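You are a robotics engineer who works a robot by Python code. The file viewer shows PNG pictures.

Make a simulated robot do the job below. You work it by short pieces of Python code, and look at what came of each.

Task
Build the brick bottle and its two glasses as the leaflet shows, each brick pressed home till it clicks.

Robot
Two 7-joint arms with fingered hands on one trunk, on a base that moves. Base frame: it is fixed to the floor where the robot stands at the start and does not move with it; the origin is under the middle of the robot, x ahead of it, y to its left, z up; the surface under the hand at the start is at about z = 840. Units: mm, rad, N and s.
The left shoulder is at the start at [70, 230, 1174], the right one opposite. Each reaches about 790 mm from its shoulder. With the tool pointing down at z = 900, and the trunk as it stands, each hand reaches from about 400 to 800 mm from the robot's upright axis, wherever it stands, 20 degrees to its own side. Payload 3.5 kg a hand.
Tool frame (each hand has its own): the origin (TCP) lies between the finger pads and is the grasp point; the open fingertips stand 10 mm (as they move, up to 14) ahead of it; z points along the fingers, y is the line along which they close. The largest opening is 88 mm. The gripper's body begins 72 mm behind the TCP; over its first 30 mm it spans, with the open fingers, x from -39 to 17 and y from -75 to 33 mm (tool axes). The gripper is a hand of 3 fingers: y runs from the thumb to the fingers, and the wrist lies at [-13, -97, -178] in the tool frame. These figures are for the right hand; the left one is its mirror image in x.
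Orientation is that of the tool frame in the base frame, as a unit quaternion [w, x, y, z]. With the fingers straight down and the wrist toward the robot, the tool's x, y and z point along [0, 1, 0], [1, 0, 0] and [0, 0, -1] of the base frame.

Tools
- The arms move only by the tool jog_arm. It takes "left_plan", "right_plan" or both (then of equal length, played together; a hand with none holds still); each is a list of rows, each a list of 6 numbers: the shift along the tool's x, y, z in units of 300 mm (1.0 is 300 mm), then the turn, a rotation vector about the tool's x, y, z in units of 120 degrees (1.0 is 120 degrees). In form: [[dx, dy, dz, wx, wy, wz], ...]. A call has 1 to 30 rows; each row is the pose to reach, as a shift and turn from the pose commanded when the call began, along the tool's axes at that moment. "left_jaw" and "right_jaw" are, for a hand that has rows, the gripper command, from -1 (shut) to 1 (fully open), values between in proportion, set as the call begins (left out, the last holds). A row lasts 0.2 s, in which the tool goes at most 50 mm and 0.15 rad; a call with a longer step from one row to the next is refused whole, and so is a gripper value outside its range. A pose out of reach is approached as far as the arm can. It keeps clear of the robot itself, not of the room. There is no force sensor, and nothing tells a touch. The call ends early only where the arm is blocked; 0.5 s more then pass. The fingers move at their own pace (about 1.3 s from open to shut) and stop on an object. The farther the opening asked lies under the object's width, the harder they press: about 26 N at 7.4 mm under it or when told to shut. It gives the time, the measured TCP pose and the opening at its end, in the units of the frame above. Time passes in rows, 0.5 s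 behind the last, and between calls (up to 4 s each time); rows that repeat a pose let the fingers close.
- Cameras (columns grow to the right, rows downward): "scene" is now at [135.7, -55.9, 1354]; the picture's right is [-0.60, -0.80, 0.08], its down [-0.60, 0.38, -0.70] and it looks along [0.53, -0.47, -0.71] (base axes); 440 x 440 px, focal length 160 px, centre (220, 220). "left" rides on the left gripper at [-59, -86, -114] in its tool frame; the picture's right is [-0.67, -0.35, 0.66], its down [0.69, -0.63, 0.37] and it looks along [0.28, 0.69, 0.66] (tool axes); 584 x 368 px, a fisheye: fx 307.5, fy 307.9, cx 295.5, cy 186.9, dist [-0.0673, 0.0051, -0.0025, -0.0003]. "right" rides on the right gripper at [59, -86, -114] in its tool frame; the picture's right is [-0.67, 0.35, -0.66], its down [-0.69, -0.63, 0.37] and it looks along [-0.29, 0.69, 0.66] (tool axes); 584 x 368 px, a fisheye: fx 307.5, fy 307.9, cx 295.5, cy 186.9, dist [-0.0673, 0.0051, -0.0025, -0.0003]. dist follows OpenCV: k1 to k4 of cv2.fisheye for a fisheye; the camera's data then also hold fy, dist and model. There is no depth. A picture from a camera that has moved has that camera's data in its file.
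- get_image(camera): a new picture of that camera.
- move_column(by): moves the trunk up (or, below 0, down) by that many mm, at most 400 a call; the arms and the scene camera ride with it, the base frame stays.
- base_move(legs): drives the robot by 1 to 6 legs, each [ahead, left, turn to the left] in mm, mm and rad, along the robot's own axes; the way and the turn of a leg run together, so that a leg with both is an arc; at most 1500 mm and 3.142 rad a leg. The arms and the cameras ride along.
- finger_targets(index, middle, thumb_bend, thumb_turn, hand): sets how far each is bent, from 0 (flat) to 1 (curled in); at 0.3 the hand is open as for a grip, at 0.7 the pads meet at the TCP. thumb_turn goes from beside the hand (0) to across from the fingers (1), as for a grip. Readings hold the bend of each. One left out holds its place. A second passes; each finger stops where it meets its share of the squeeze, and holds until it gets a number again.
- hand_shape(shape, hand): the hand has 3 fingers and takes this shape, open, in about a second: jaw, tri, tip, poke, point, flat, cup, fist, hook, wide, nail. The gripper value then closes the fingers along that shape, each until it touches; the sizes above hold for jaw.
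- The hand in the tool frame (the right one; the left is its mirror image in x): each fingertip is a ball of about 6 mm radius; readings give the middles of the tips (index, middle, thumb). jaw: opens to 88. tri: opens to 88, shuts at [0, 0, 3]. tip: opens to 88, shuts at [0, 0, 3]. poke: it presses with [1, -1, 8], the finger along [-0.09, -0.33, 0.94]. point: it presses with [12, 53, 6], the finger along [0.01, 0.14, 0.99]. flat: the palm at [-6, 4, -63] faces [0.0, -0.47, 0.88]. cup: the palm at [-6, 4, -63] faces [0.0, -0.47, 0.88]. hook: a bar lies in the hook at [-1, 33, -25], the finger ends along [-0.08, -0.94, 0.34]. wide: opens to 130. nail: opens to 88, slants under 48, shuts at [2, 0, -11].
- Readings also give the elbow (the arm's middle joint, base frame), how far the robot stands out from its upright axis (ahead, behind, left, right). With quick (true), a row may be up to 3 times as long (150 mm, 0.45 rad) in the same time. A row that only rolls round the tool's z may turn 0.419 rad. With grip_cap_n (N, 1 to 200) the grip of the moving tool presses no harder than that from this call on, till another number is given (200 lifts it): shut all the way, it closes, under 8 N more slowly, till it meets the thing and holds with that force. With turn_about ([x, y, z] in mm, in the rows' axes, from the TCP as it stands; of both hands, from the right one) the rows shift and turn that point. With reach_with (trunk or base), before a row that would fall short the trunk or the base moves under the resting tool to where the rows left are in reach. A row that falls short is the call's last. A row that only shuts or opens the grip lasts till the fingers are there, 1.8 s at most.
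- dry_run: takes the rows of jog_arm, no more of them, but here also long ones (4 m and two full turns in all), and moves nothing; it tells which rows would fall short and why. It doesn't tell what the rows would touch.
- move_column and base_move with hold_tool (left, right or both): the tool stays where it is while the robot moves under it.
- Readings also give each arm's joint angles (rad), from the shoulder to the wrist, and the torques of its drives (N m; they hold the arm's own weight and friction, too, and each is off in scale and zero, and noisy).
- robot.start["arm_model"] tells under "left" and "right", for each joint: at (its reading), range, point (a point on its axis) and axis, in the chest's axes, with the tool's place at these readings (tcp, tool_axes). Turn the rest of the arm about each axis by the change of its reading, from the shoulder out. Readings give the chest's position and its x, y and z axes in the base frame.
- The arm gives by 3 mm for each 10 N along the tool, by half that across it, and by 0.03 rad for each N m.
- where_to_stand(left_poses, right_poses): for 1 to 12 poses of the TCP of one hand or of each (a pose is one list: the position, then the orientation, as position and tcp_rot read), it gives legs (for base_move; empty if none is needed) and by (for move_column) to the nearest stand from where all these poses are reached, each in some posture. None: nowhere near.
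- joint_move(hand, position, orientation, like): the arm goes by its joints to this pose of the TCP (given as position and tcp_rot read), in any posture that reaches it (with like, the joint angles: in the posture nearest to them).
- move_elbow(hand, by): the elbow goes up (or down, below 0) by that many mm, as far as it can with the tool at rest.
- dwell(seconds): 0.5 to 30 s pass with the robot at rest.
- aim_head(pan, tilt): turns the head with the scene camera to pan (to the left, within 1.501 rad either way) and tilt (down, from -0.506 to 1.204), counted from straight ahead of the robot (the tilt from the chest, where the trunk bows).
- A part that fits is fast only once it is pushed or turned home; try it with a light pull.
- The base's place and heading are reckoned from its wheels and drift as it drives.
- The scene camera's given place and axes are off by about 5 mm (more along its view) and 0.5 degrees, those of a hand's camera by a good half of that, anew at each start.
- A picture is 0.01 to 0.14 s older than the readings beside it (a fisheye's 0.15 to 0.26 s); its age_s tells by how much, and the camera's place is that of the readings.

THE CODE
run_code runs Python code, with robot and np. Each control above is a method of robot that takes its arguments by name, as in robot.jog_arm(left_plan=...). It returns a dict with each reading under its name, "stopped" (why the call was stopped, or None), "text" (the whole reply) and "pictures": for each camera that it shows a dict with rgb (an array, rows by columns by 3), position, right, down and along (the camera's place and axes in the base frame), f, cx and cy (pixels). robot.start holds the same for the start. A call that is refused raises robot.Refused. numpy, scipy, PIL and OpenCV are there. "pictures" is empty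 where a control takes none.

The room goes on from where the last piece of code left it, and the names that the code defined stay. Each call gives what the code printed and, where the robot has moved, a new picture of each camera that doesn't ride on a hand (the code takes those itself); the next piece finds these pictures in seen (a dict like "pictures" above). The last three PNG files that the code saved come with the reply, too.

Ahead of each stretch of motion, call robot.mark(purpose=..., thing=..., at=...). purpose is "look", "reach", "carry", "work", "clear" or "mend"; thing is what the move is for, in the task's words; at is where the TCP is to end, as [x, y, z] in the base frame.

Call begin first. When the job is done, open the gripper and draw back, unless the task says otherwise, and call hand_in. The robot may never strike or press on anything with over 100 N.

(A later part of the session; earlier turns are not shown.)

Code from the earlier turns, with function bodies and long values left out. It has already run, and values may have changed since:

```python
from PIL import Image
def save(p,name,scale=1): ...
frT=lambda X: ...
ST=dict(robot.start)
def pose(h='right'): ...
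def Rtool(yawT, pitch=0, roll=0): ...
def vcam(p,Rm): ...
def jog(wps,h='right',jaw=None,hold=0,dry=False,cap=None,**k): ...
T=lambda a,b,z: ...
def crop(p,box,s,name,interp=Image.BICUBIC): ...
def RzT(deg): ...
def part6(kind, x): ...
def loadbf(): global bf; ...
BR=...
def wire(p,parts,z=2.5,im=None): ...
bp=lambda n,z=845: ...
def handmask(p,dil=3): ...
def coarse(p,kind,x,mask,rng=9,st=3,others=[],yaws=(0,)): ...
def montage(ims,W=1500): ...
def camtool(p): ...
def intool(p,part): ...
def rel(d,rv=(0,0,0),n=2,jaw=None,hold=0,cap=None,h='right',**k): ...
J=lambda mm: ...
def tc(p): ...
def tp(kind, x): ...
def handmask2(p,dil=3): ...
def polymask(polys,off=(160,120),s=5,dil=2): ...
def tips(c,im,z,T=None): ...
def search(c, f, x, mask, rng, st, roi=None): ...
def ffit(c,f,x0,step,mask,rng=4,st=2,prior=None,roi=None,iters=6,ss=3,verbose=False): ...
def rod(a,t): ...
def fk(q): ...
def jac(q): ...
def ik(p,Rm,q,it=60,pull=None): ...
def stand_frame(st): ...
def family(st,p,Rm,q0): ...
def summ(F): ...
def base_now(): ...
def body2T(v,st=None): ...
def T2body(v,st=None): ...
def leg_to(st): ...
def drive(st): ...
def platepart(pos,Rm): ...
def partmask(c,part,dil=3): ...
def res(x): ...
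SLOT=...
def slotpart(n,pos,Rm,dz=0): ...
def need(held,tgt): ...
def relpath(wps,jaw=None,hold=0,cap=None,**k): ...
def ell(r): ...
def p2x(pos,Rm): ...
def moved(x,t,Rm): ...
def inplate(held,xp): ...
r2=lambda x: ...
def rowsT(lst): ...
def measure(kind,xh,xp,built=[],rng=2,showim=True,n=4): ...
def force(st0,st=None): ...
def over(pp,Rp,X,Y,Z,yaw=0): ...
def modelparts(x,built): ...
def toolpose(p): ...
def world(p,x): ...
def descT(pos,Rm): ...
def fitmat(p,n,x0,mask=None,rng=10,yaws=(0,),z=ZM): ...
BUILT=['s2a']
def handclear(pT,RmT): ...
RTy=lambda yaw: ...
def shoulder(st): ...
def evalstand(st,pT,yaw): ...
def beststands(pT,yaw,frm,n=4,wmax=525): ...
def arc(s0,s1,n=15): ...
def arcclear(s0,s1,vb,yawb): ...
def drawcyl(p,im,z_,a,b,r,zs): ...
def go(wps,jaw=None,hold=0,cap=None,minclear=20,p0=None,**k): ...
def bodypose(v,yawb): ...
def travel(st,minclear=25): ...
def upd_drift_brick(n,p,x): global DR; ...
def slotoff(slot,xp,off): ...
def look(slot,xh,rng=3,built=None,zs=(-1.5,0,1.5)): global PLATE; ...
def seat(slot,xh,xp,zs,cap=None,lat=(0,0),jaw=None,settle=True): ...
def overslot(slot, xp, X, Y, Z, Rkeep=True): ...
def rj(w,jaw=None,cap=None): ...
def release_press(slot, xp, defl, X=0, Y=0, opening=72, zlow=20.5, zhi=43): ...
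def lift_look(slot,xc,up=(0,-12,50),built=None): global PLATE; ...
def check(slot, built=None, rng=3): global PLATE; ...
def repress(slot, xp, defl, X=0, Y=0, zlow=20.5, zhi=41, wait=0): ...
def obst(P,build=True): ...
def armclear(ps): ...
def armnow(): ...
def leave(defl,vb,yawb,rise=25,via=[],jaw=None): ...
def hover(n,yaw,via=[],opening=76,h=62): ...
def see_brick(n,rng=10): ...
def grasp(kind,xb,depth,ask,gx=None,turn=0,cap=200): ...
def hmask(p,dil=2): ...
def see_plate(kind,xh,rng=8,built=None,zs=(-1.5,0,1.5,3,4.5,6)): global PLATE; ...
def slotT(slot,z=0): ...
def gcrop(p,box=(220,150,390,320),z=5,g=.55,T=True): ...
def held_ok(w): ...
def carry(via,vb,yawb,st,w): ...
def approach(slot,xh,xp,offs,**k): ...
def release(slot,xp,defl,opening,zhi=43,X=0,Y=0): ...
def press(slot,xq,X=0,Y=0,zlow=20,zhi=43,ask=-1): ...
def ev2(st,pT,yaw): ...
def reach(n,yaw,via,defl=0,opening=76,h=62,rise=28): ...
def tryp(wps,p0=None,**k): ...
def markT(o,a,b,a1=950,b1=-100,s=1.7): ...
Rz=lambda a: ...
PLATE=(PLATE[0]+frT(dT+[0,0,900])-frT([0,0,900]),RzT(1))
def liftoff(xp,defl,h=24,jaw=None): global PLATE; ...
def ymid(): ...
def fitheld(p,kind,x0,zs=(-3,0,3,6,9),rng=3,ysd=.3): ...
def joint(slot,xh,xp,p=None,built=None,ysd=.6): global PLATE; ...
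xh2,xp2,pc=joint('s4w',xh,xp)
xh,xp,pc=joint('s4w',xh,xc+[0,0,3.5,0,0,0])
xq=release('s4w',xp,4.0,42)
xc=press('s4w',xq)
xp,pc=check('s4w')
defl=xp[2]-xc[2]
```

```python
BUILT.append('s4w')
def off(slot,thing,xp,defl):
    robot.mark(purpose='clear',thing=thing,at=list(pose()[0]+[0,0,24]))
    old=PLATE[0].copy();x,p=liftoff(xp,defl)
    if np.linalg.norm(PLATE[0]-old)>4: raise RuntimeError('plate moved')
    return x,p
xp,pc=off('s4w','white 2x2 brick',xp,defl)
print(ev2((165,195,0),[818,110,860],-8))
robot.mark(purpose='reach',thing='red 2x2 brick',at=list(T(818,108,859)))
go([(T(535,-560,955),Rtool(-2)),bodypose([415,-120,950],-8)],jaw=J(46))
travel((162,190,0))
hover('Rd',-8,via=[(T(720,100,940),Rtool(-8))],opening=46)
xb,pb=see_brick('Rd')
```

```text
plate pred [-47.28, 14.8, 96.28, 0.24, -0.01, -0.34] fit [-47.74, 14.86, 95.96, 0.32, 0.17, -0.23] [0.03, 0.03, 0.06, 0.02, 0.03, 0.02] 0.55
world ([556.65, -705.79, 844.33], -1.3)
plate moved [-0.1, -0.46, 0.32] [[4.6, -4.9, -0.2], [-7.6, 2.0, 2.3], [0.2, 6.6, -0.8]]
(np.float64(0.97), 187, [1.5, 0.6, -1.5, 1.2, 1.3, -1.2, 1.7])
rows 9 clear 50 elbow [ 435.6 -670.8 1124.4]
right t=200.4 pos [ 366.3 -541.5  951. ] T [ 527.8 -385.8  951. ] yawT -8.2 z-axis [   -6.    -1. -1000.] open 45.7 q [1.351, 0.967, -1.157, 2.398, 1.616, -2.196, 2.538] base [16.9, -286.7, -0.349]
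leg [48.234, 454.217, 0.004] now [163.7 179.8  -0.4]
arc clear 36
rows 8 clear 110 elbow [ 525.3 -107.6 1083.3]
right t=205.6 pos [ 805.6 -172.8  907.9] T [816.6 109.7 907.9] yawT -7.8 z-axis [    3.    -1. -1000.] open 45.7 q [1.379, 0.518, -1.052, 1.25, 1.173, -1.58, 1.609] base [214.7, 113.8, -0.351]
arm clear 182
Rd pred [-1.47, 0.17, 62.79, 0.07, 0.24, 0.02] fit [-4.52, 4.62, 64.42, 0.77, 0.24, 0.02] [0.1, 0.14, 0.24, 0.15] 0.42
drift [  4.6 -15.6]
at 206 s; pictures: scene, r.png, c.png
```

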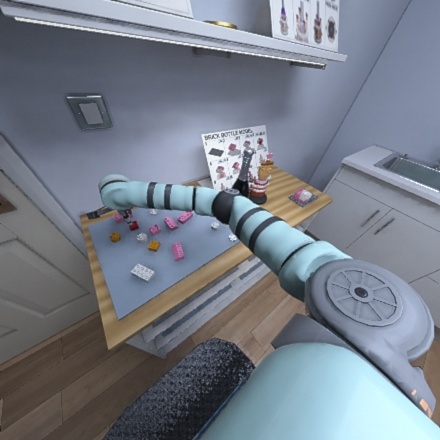

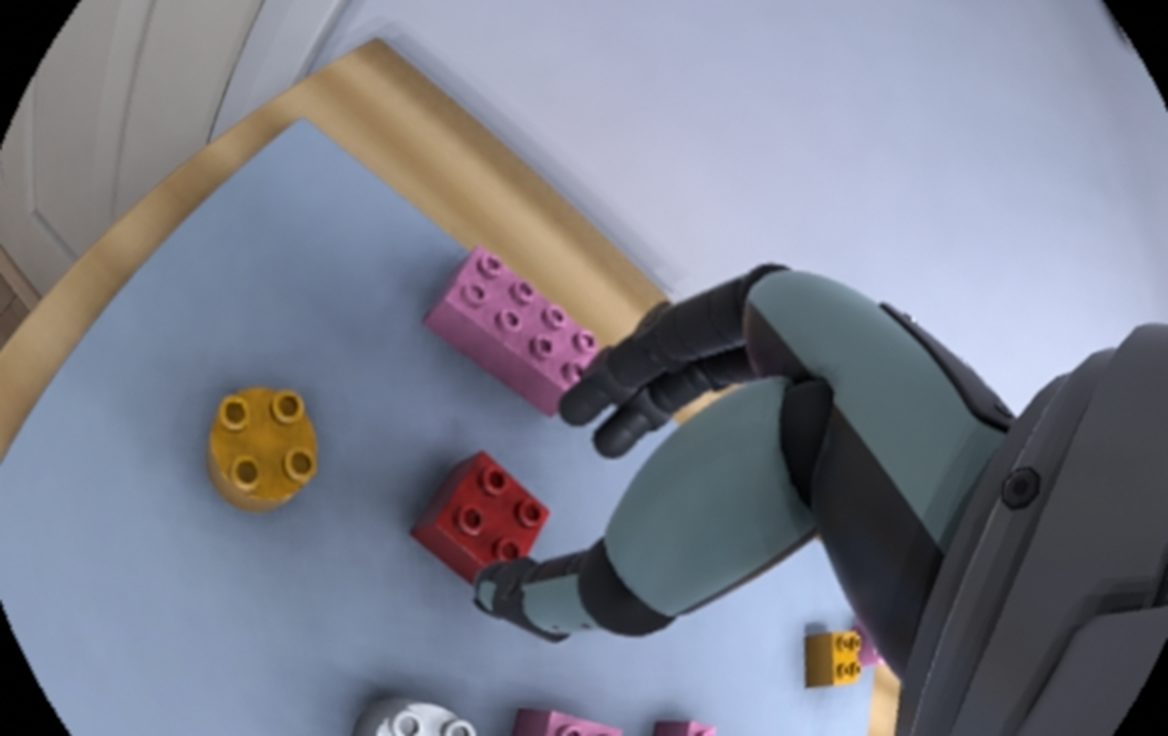

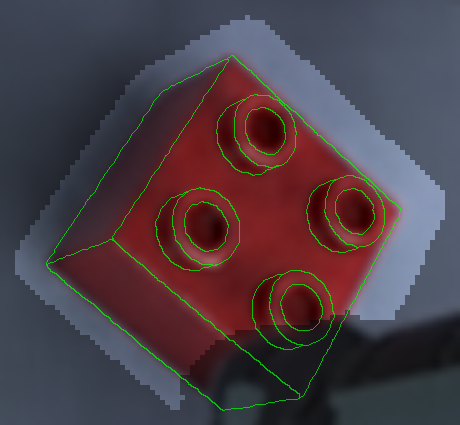

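```python
def alongray(x,z):
    c=np.array([59,-86,-114.]);d=np.array(x[:3])-[0,0,15]-c;y=np.array(x,float);y[:3]+=d*(z-x[2])/d[2];return y
xb=alongray(xb,63.6)
xh=grasp('22',xb,13.5,0,cap=8)
robot.mark(purpose='carry',thing='red 2x2 brick',at=list(frT(slotT('s4r',17))))
p,Rm=pose()
via=[(p+[0,0,45],Rm),(T(740,70,940),Rtool(-6)),(T(600,-70,955),Rtool(-3))]
carry(via,[388,-400,962],-1,(125,-280,0),31.6)
del BR['Rd']
xh,xp,pc=see_plate('22',xh+[0,-2,1,0,0,0],rng=12,zs=(-2,3));save(pc,'r.png',2)
```

```text
right t=208.5 pos [ 808.6 -181.5  859.3] T [822.4 102.5 859.3] yawT -8.8 z-axis [    0.     0. -1000.] open 28.2 q [1.316, 0.476, -1.082, 1.162, 1.066, -1.459, 1.574] base [214.7, 113.8, -0.351]
z before 859.2 [[5.7, 18.1, 2.6], [-8.6, 18.7, 1.7], [0.3, -22.0, 1.9]] [0.59, 0.58, 0.56, 1.0]
rows 14 clear 56 elbow [ 224.2 -317.5 1292.7]
right t=212.3 pos [ 441.3 -397.4  961.3] T [ 549.7 -224.8  961.3] yawT -1.3 z-axis [   -2.     3. -1000.] open 27.0 q [0.613, 2.173, -0.852, 2.327, 1.306, -0.552, 1.143] base [214.7, 113.8, -0.351]
leg [-37.173, -459.79, 0.006] now [ 125.1 -268.2    0.1]
arc clear 32
right t=215.7 pos [ 256.7 -806.7  960.2] T [ 514.3 -672.5  960.2] yawT -1.2 z-axis [   -3.     5. -1000.] open 27.1 q [0.613, 2.171, -0.85, 2.327, 1.304, -0.555, 1.147] base [27.1, -294.5, -0.343]
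held [2.15, -2.62, 13.09, 1.15, -0.42, 0.02] [0.08, 0.14, 0.17, 0.12, 0.17, 0.16] 0.55 ymid -3.5
plate pred [-33.39, 43.24, 115.79, 0.35, -0.15, -0.07] fit [-34.33, 40.91, 115.17, 0.45, -0.07, -0.2] [0.04, 0.04, 0.08, 0.03, 0.03, 0.03] 0.51
world ([554.31, -706.69, 844.95], -1.4)
at 216 s; pictures: scene, c.png, r.png
```

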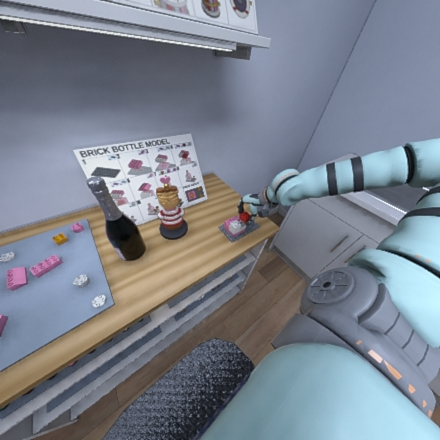

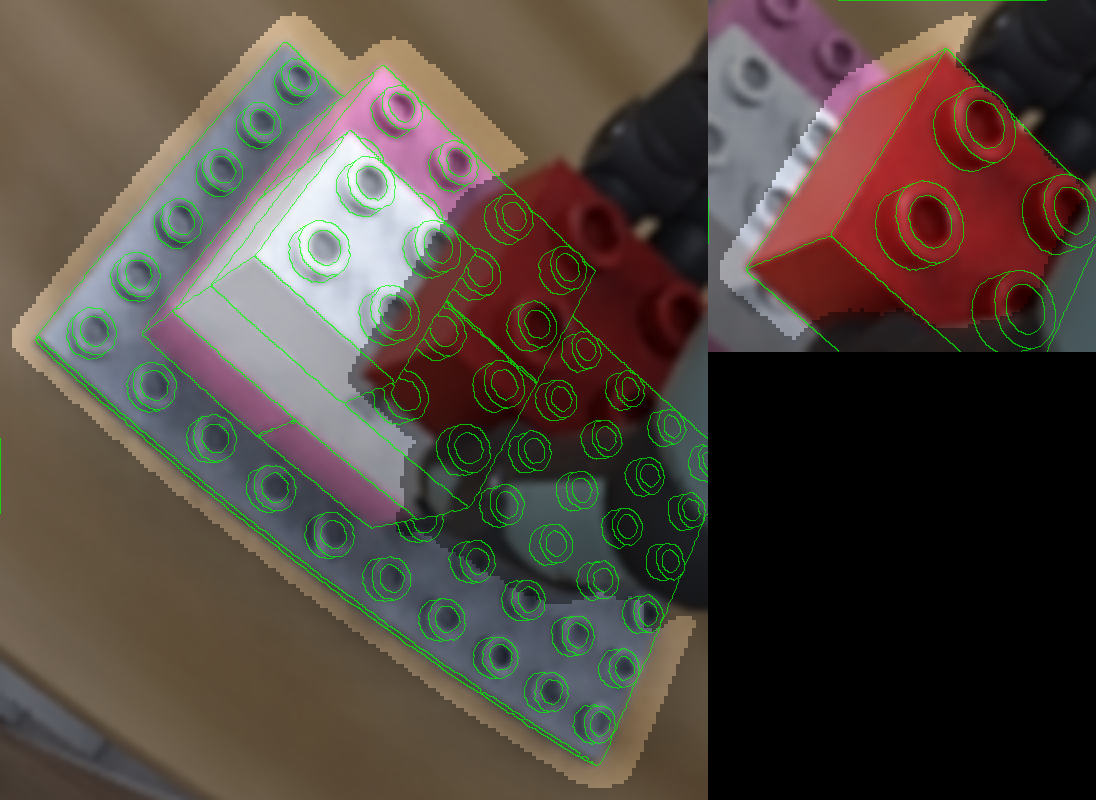

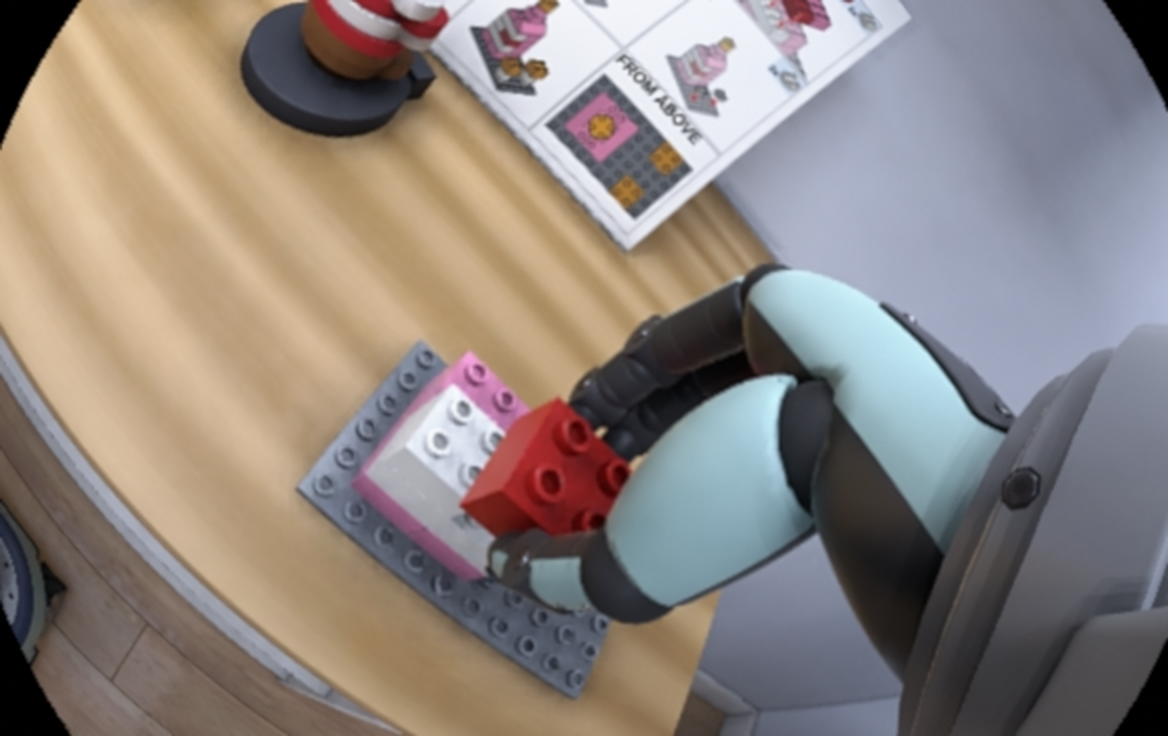

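```python
xp=approach('s4r',xh,xp,[(6,-3,34),(2.8,0,20),(2.5,0,9)],vmax=28)
xh,xp,pc=look('s4r',xh);xh,xp,pc=joint('s4r',xh,xp,ysd=1)
```

```text
right t=218.2 pos [ 273.  -837.8  905.9] T [ 540.1 -696.2  905.9] yawT -0.4 z-axis [  -12.    -1. -1000.] open 27.2 q [0.55, 1.96, -0.869, 2.161, 1.187, -0.578, 1.115] base [27.1, -294.5, -0.343]
held [1.04, -2.93, 12.72, 1.2, -0.18, -2.31] [0.08, 0.2, 0.22, 0.14, 0.22, 0.15] 0.6 ymid -3.8
plate pred [-10.35, 13.8, 60.57, 0.99, -0.58, -0.02] fit [-12.63, 13.93, 61.66, 0.93, -0.62, 0.11] [0.02, 0.03, 0.04, 0.02, 0.02, 0.02] 0.51
world ([554.41, -708.97, 843.87], -1.3) | off slot [2.5, -0.55, 10.69] [-0.27, -0.4, -2.43]
joint held [2.0, -2.72, 13.03, 0.09, -0.33, 0.06] [0.17, 0.28, 0.28, 0.21, 0.25, 0.28] plate [-12.63, 13.9, 61.65, 0.95, -0.61, 0.11] 0.51 | off slot [1.54, -0.34, 10.37] [0.85, -0.28, -0.06]
at 218 s; pictures: scene, c.png
```

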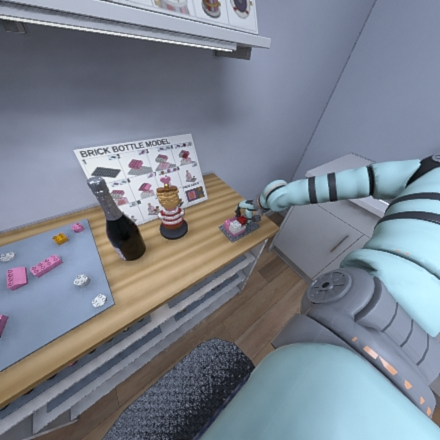

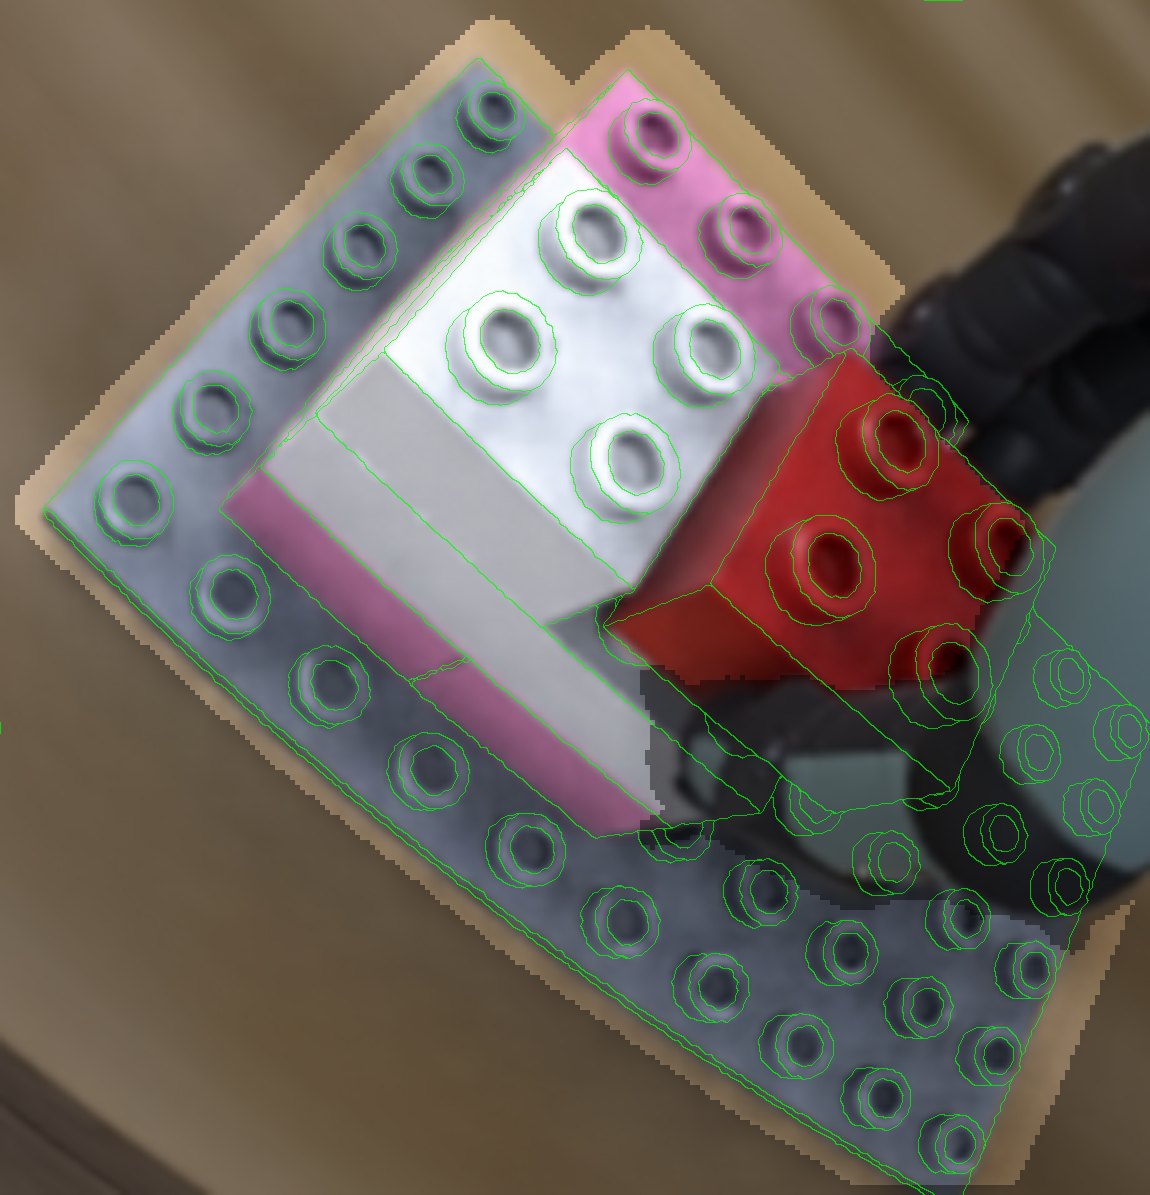

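```python
xh[3]=.7
robot.mark(purpose='work',thing='red 2x2 brick',at=list(pose()[0]-[0,0,9]))
xc=seat('s4r',xh,xp,[8,6,3.5,1,-1])
xh,xp,pc=joint('s4r',xh,xc+[0,0,3.5,0,0,0],ysd=1);print('deflection',xp[2]-xc[2])
```

```text
right t=220.0 pos [ 274.9 -837.2  899.4] T [ 541.7 -695.   899.4] yawT -0.6 z-axis [    3.    -0. -1000.] open 26.4 q [0.536, 1.941, -0.876, 2.157, 1.108, -0.565, 1.169] base [27.1, -294.5, -0.343]
F [-6.1  3.1 -5.2] [[4.7, 17.7, 2.9], [-8.3, 19.3, 3.4], [-0.1, -20.9, 2.9]]
joint held [1.21, -2.73, 13.08, -2.27, 0.48, -0.78] [0.18, 0.28, 0.27, 0.24, 0.26, 0.3] plate [-13.84, 12.08, 55.36, 0.82, 0.27, -0.02] 0.48 | off slot [1.19, 0.77, 3.82] [3.08, -0.2, -0.76]
deflection 5.012538994870333
at 220 s; pictures: scene, c.png
```

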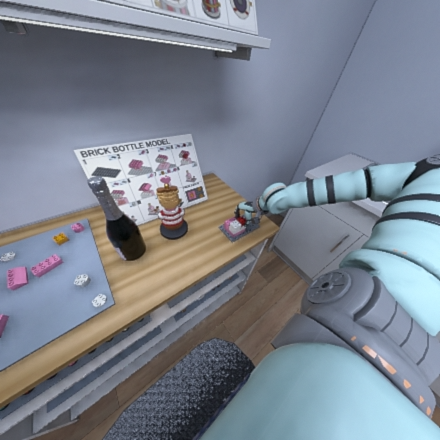

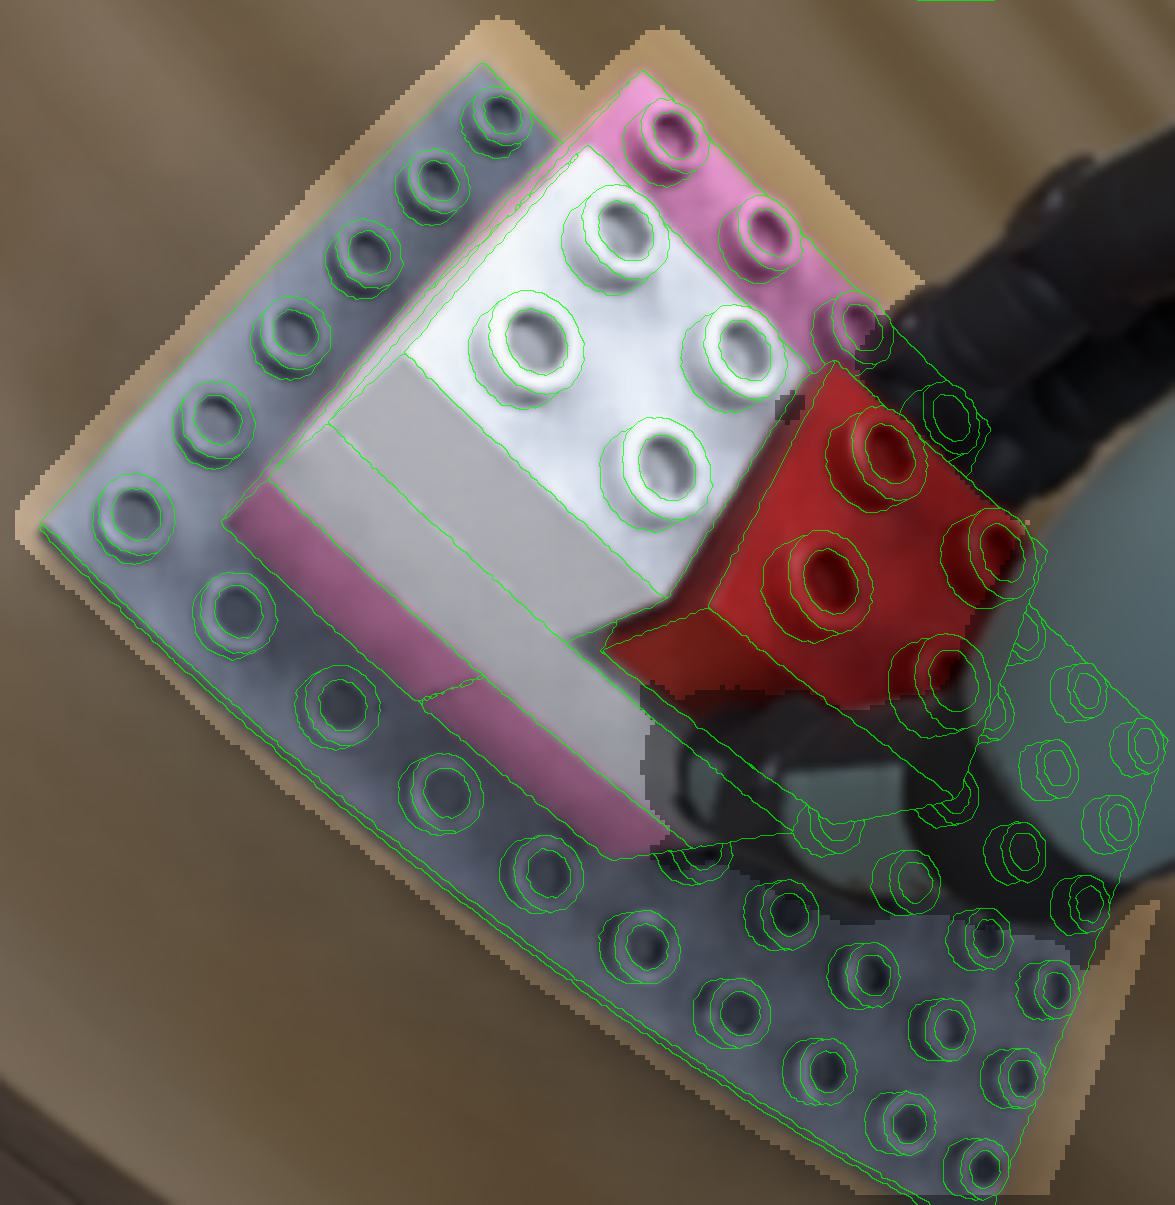

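```python
xq=np.array(xp);xq[2]-=5.0
xc=seat('s4r',xh,xq,[4,5.5])
xh,xp,pc=joint('s4r',xh,xc,ysd=1);print(xp[2]-xc[2])
```

```text
right t=221.3 pos [ 275.3 -834.8  900.6] T [ 541.3 -692.6  900.6] yawT -3.5 z-axis [    2.    11. -1000.] open 27.0 q [0.538, 1.95, -0.871, 2.178, 1.089, -0.6, 1.265] base [27.1, -294.4, -0.343]
F [ 5.  -2.4  6. ] [[4.8, 18.3, 4.1], [-8.3, 19.3, 3.4], [0.4, -20.4, 2.1]]
joint held [2.29, -2.55, 13.18, 0.74, 1.08, -1.25] [0.16, 0.19, 0.2, 0.21, 0.2, 0.32] plate [-13.16, 13.83, 56.82, -1.63, 0.12, -0.74] 0.51 | off slot [0.65, -0.04, 5.4] [-2.37, -0.98, -0.49]
-0.08670676503007257
at 221 s; pictures: scene, c.png
```

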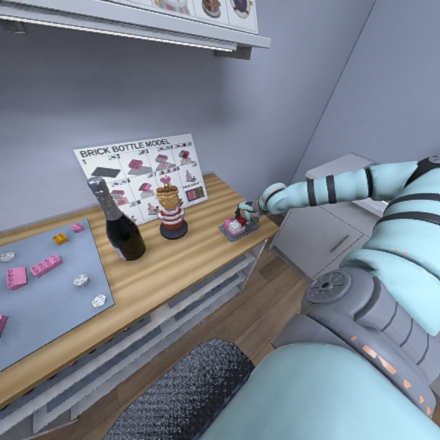

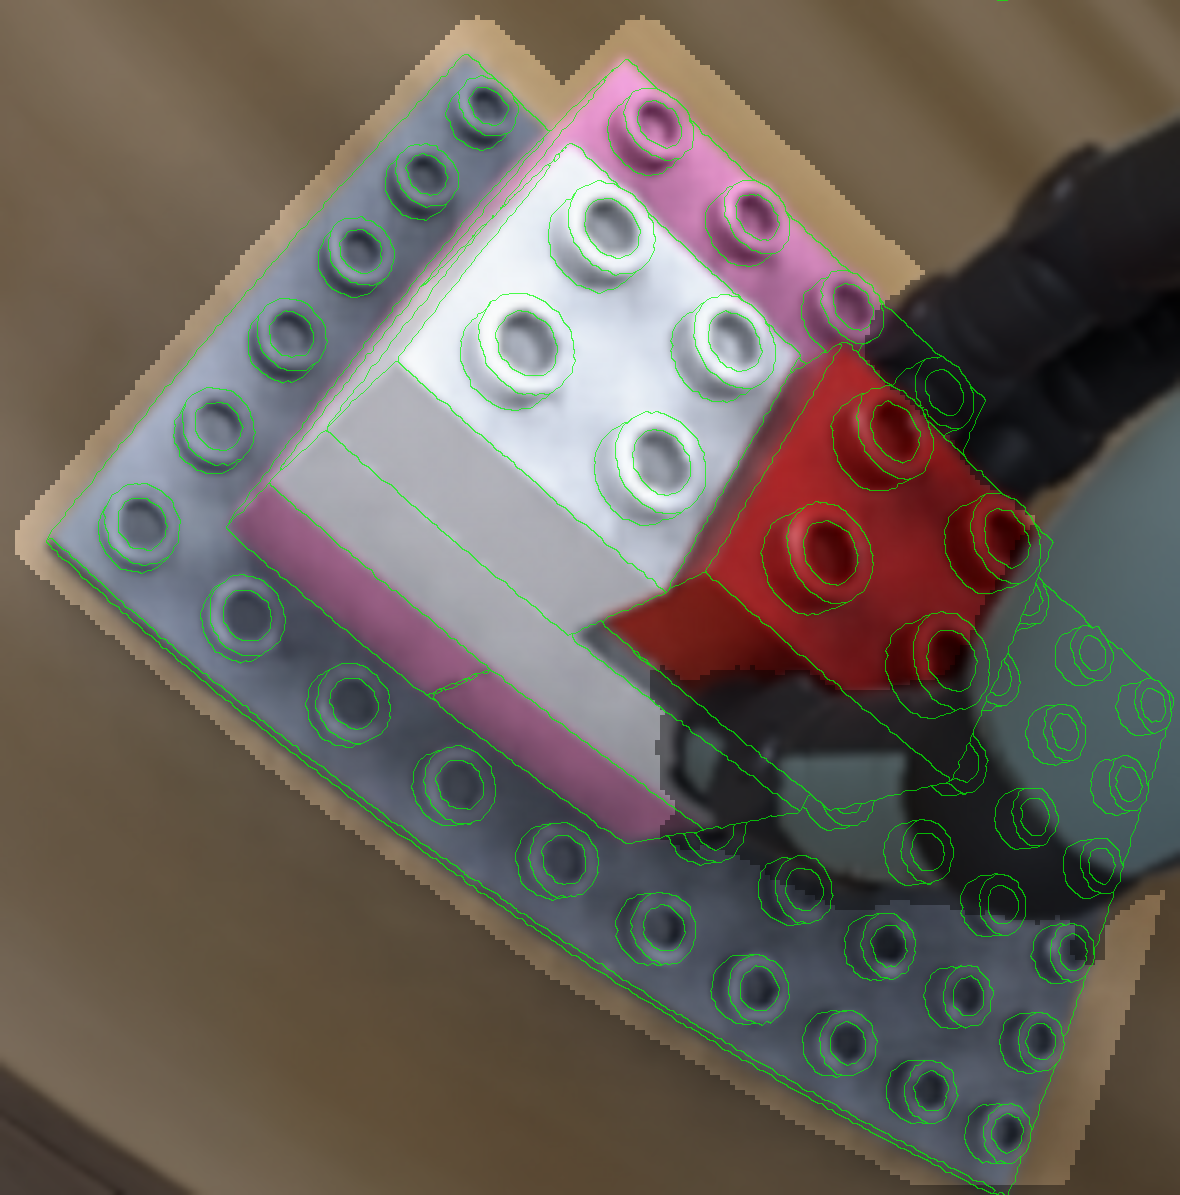

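```python
xc=seat('s4r',xh,xp,[5.3,4.5,3,1.8])
xh,xp,pc=joint('s4r',xh,xc+[0,0,1.5,0,0,0],ysd=1);print('deflection',xp[2]-xc[2])
```

```text
right t=222.9 pos [ 275.1 -835.   899.5] T [ 541.1 -692.9  899.5] yawT -1.2 z-axis [   27.    14. -1000.] open 27.0 q [0.524, 1.955, -0.883, 2.166, 1.054, -0.522, 1.222] base [27.2, -294.5, -0.343]
F [-0.7 -0.7 -2.4] [[4.8, 18.3, 4.1], [-10.2, 19.5, 2.3], [0.4, -20.4, 2.1]]
joint held [1.82, -2.29, 13.42, 0.6, 0.95, -1.24] [0.19, 0.23, 0.24, 0.23, 0.21, 0.32] plate [-14.78, 11.9, 54.87, 0.75, 1.23, -1.34] 0.51 | off slot [0.58, 0.72, 3.11] [0.15, 0.27, 0.1]
deflection 1.569794826189053
at 223 s; pictures: scene, c.png
```

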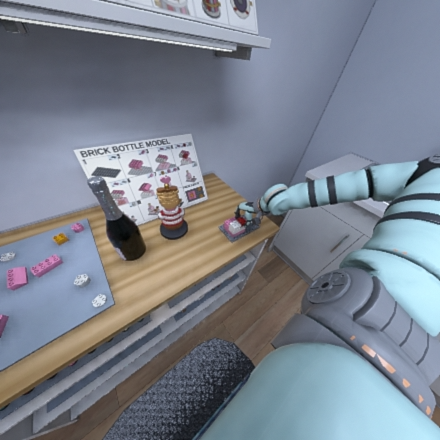

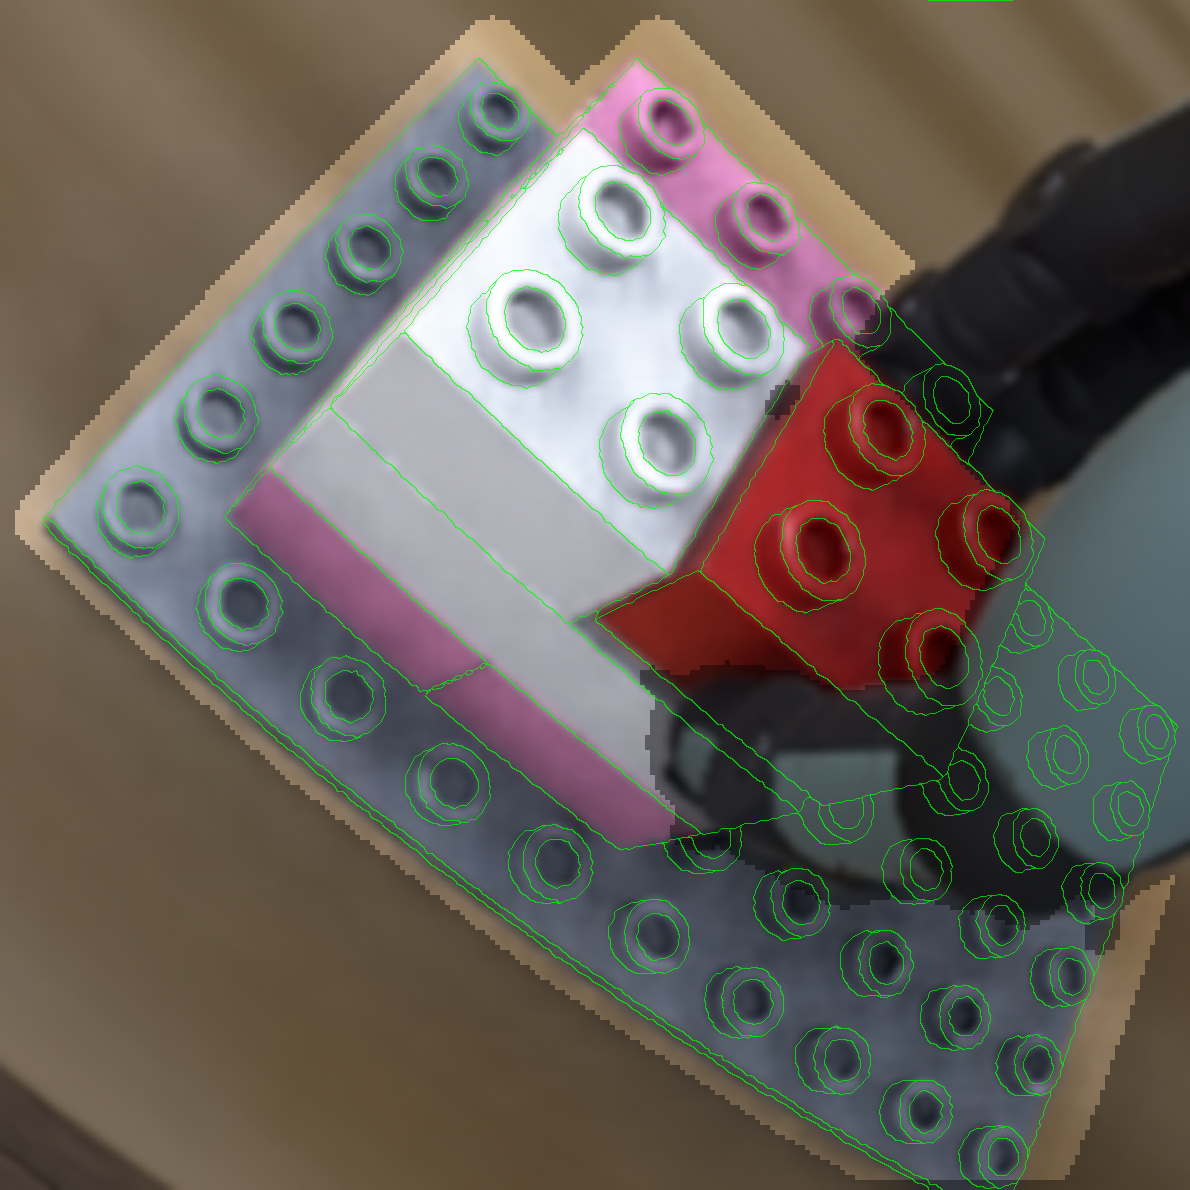

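```python
rel([0,0,2.2],n=1,hold=1)
xh,xp,pc=joint('s4r',xh,xp,ysd=1)
pos,ang=inplate(tp('22',xh),xp);o=pos-SLOT['s4r'][1:4];d=np.array([.46,.66,-1]);o2=o+d*(o[2]-3.5);print('at Z=3.5',r2(o2))
assert np.hypot(*o2[:2])<.65
xq=release('s4r',xp,3.6,42)
xc=press('s4r',xq)
xp,pc=check('s4r');defl=xp[2]-xc[2];print('deflection',defl,ST['right_fingertips'])
```

```text
joint held [1.72, -2.36, 13.52, 0.3, 0.75, -1.33] [0.18, 0.21, 0.23, 0.22, 0.2, 0.33] plate [-14.98, 11.52, 54.66, 0.71, 1.35, -1.32] 0.5 | off slot [0.44, 0.96, 2.78] [0.41, 0.6, 0.0]
at Z=3.5 [0.1, 0.49, 3.5]
shut to 0.3
right t=229.3 pos [ 273.4 -831.6  914.1] T [ 538.4 -690.2  914.1] yawT -1.8 z-axis [   -2.    -4. -1000.] open 0.3 q [0.538, 1.972, -0.843, 2.183, 1.159, -0.602, 1.19] base [27.1, -294.5, -0.343]
F [ -3.8   4.1 -18.1]
plate pred [-15.31, 15.71, 69.88, -0.04, 0.08, 0.32] fit [-15.29, 15.73, 70.39, -0.23, -0.05, 0.24] 0.55 world ([554.06, -706.47, 843.75], -1.7)
s4r height 0.91 tilt about X 1.15 about Y -0.92 [0.15, 0.31, 0.18]
deflection 11.947422171354596 [[4.1, -8.5, -1.1], [-8.2, 0.8, 1.4], [-0.3, 3.6, -0.2]]
at 229 s; pictures: scene, c.png, r.png
```

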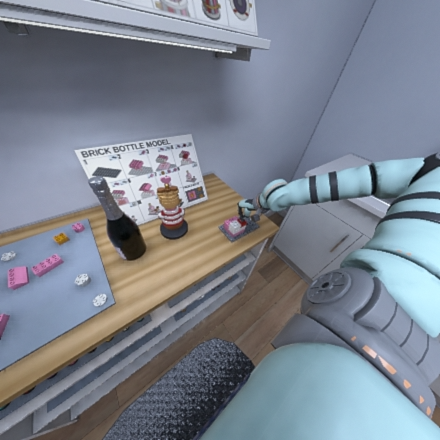

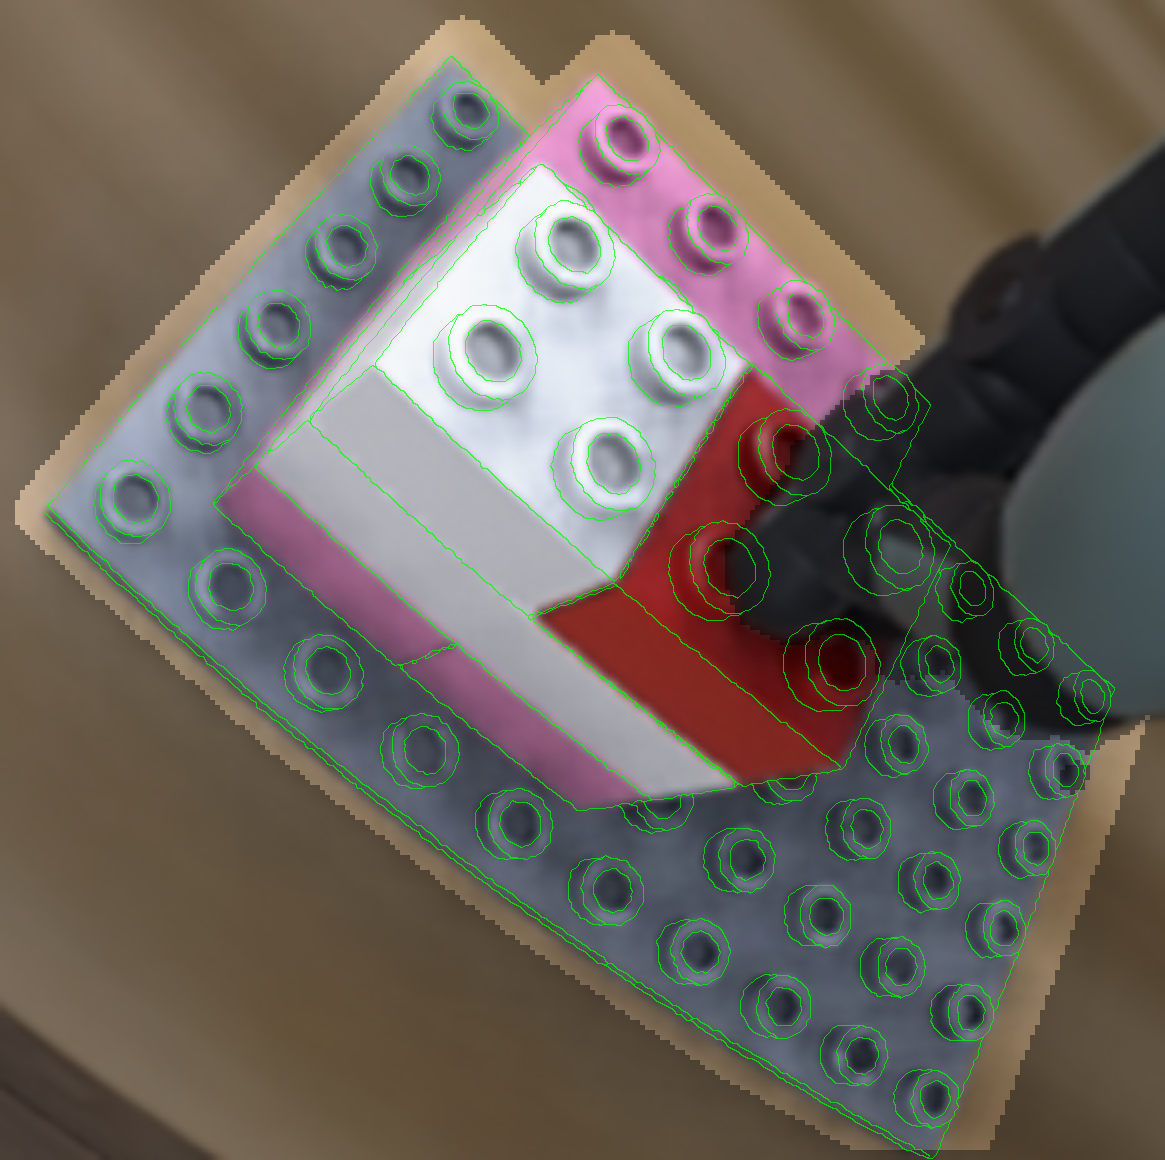

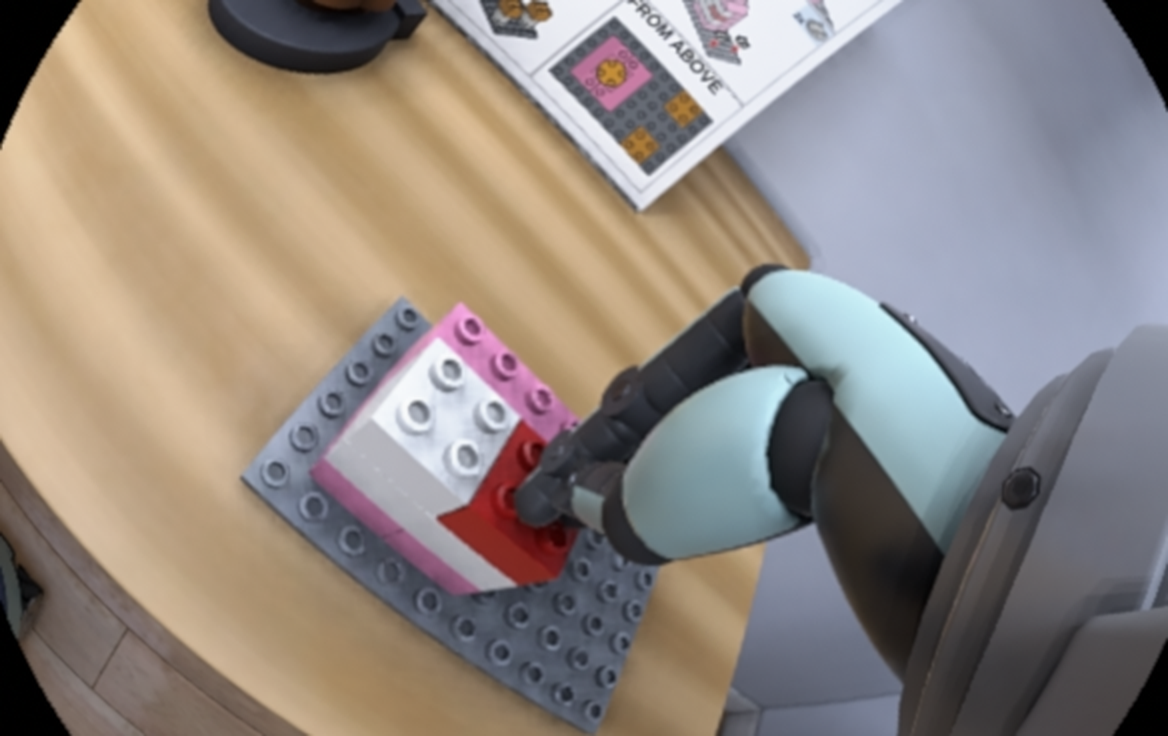

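```python
BUILT.append('s4r')
xp,pc=off('s4r','red 2x2 brick',xp,defl)
xp,pc=check('s4r')
im=Image.fromarray(pc['rgb']).crop((170,150,330,330)).resize((1120,1260),Image.BICUBIC);im=Image.fromarray((255*(np.array(im)/255.)**.7).astype(np.uint8));im.save('z.png')
```

```text
plate pred [-13.3, 14.85, 94.64, -0.36, -0.41, -0.06] fit [-14.23, 15.84, 94.82, -0.18, -0.54, -0.08] [0.02, 0.03, 0.05, 0.02, 0.02, 0.02] 0.53
world ([555.01, -707.44, 843.56], -1.9)
plate moved [0.57, -1.23, -0.19] [[4.1, -3.9, 1.3], [-9.4, 1.8, 2.7], [-1.8, 2.8, 0.3]]
plate pred [-14.23, 15.84, 94.82, -0.18, -0.54, -0.08] fit [-14.21, 15.83, 94.8, -0.16, -0.56, -0.06] 0.53 world ([555.0, -707.42, 843.58], -1.9)
s4r height 0.70 tilt about X 0.83 about Y -0.58 [0.13, 0.19, 0.15]
at 231 s; pictures: scene, c.png, r.png, z.png
```

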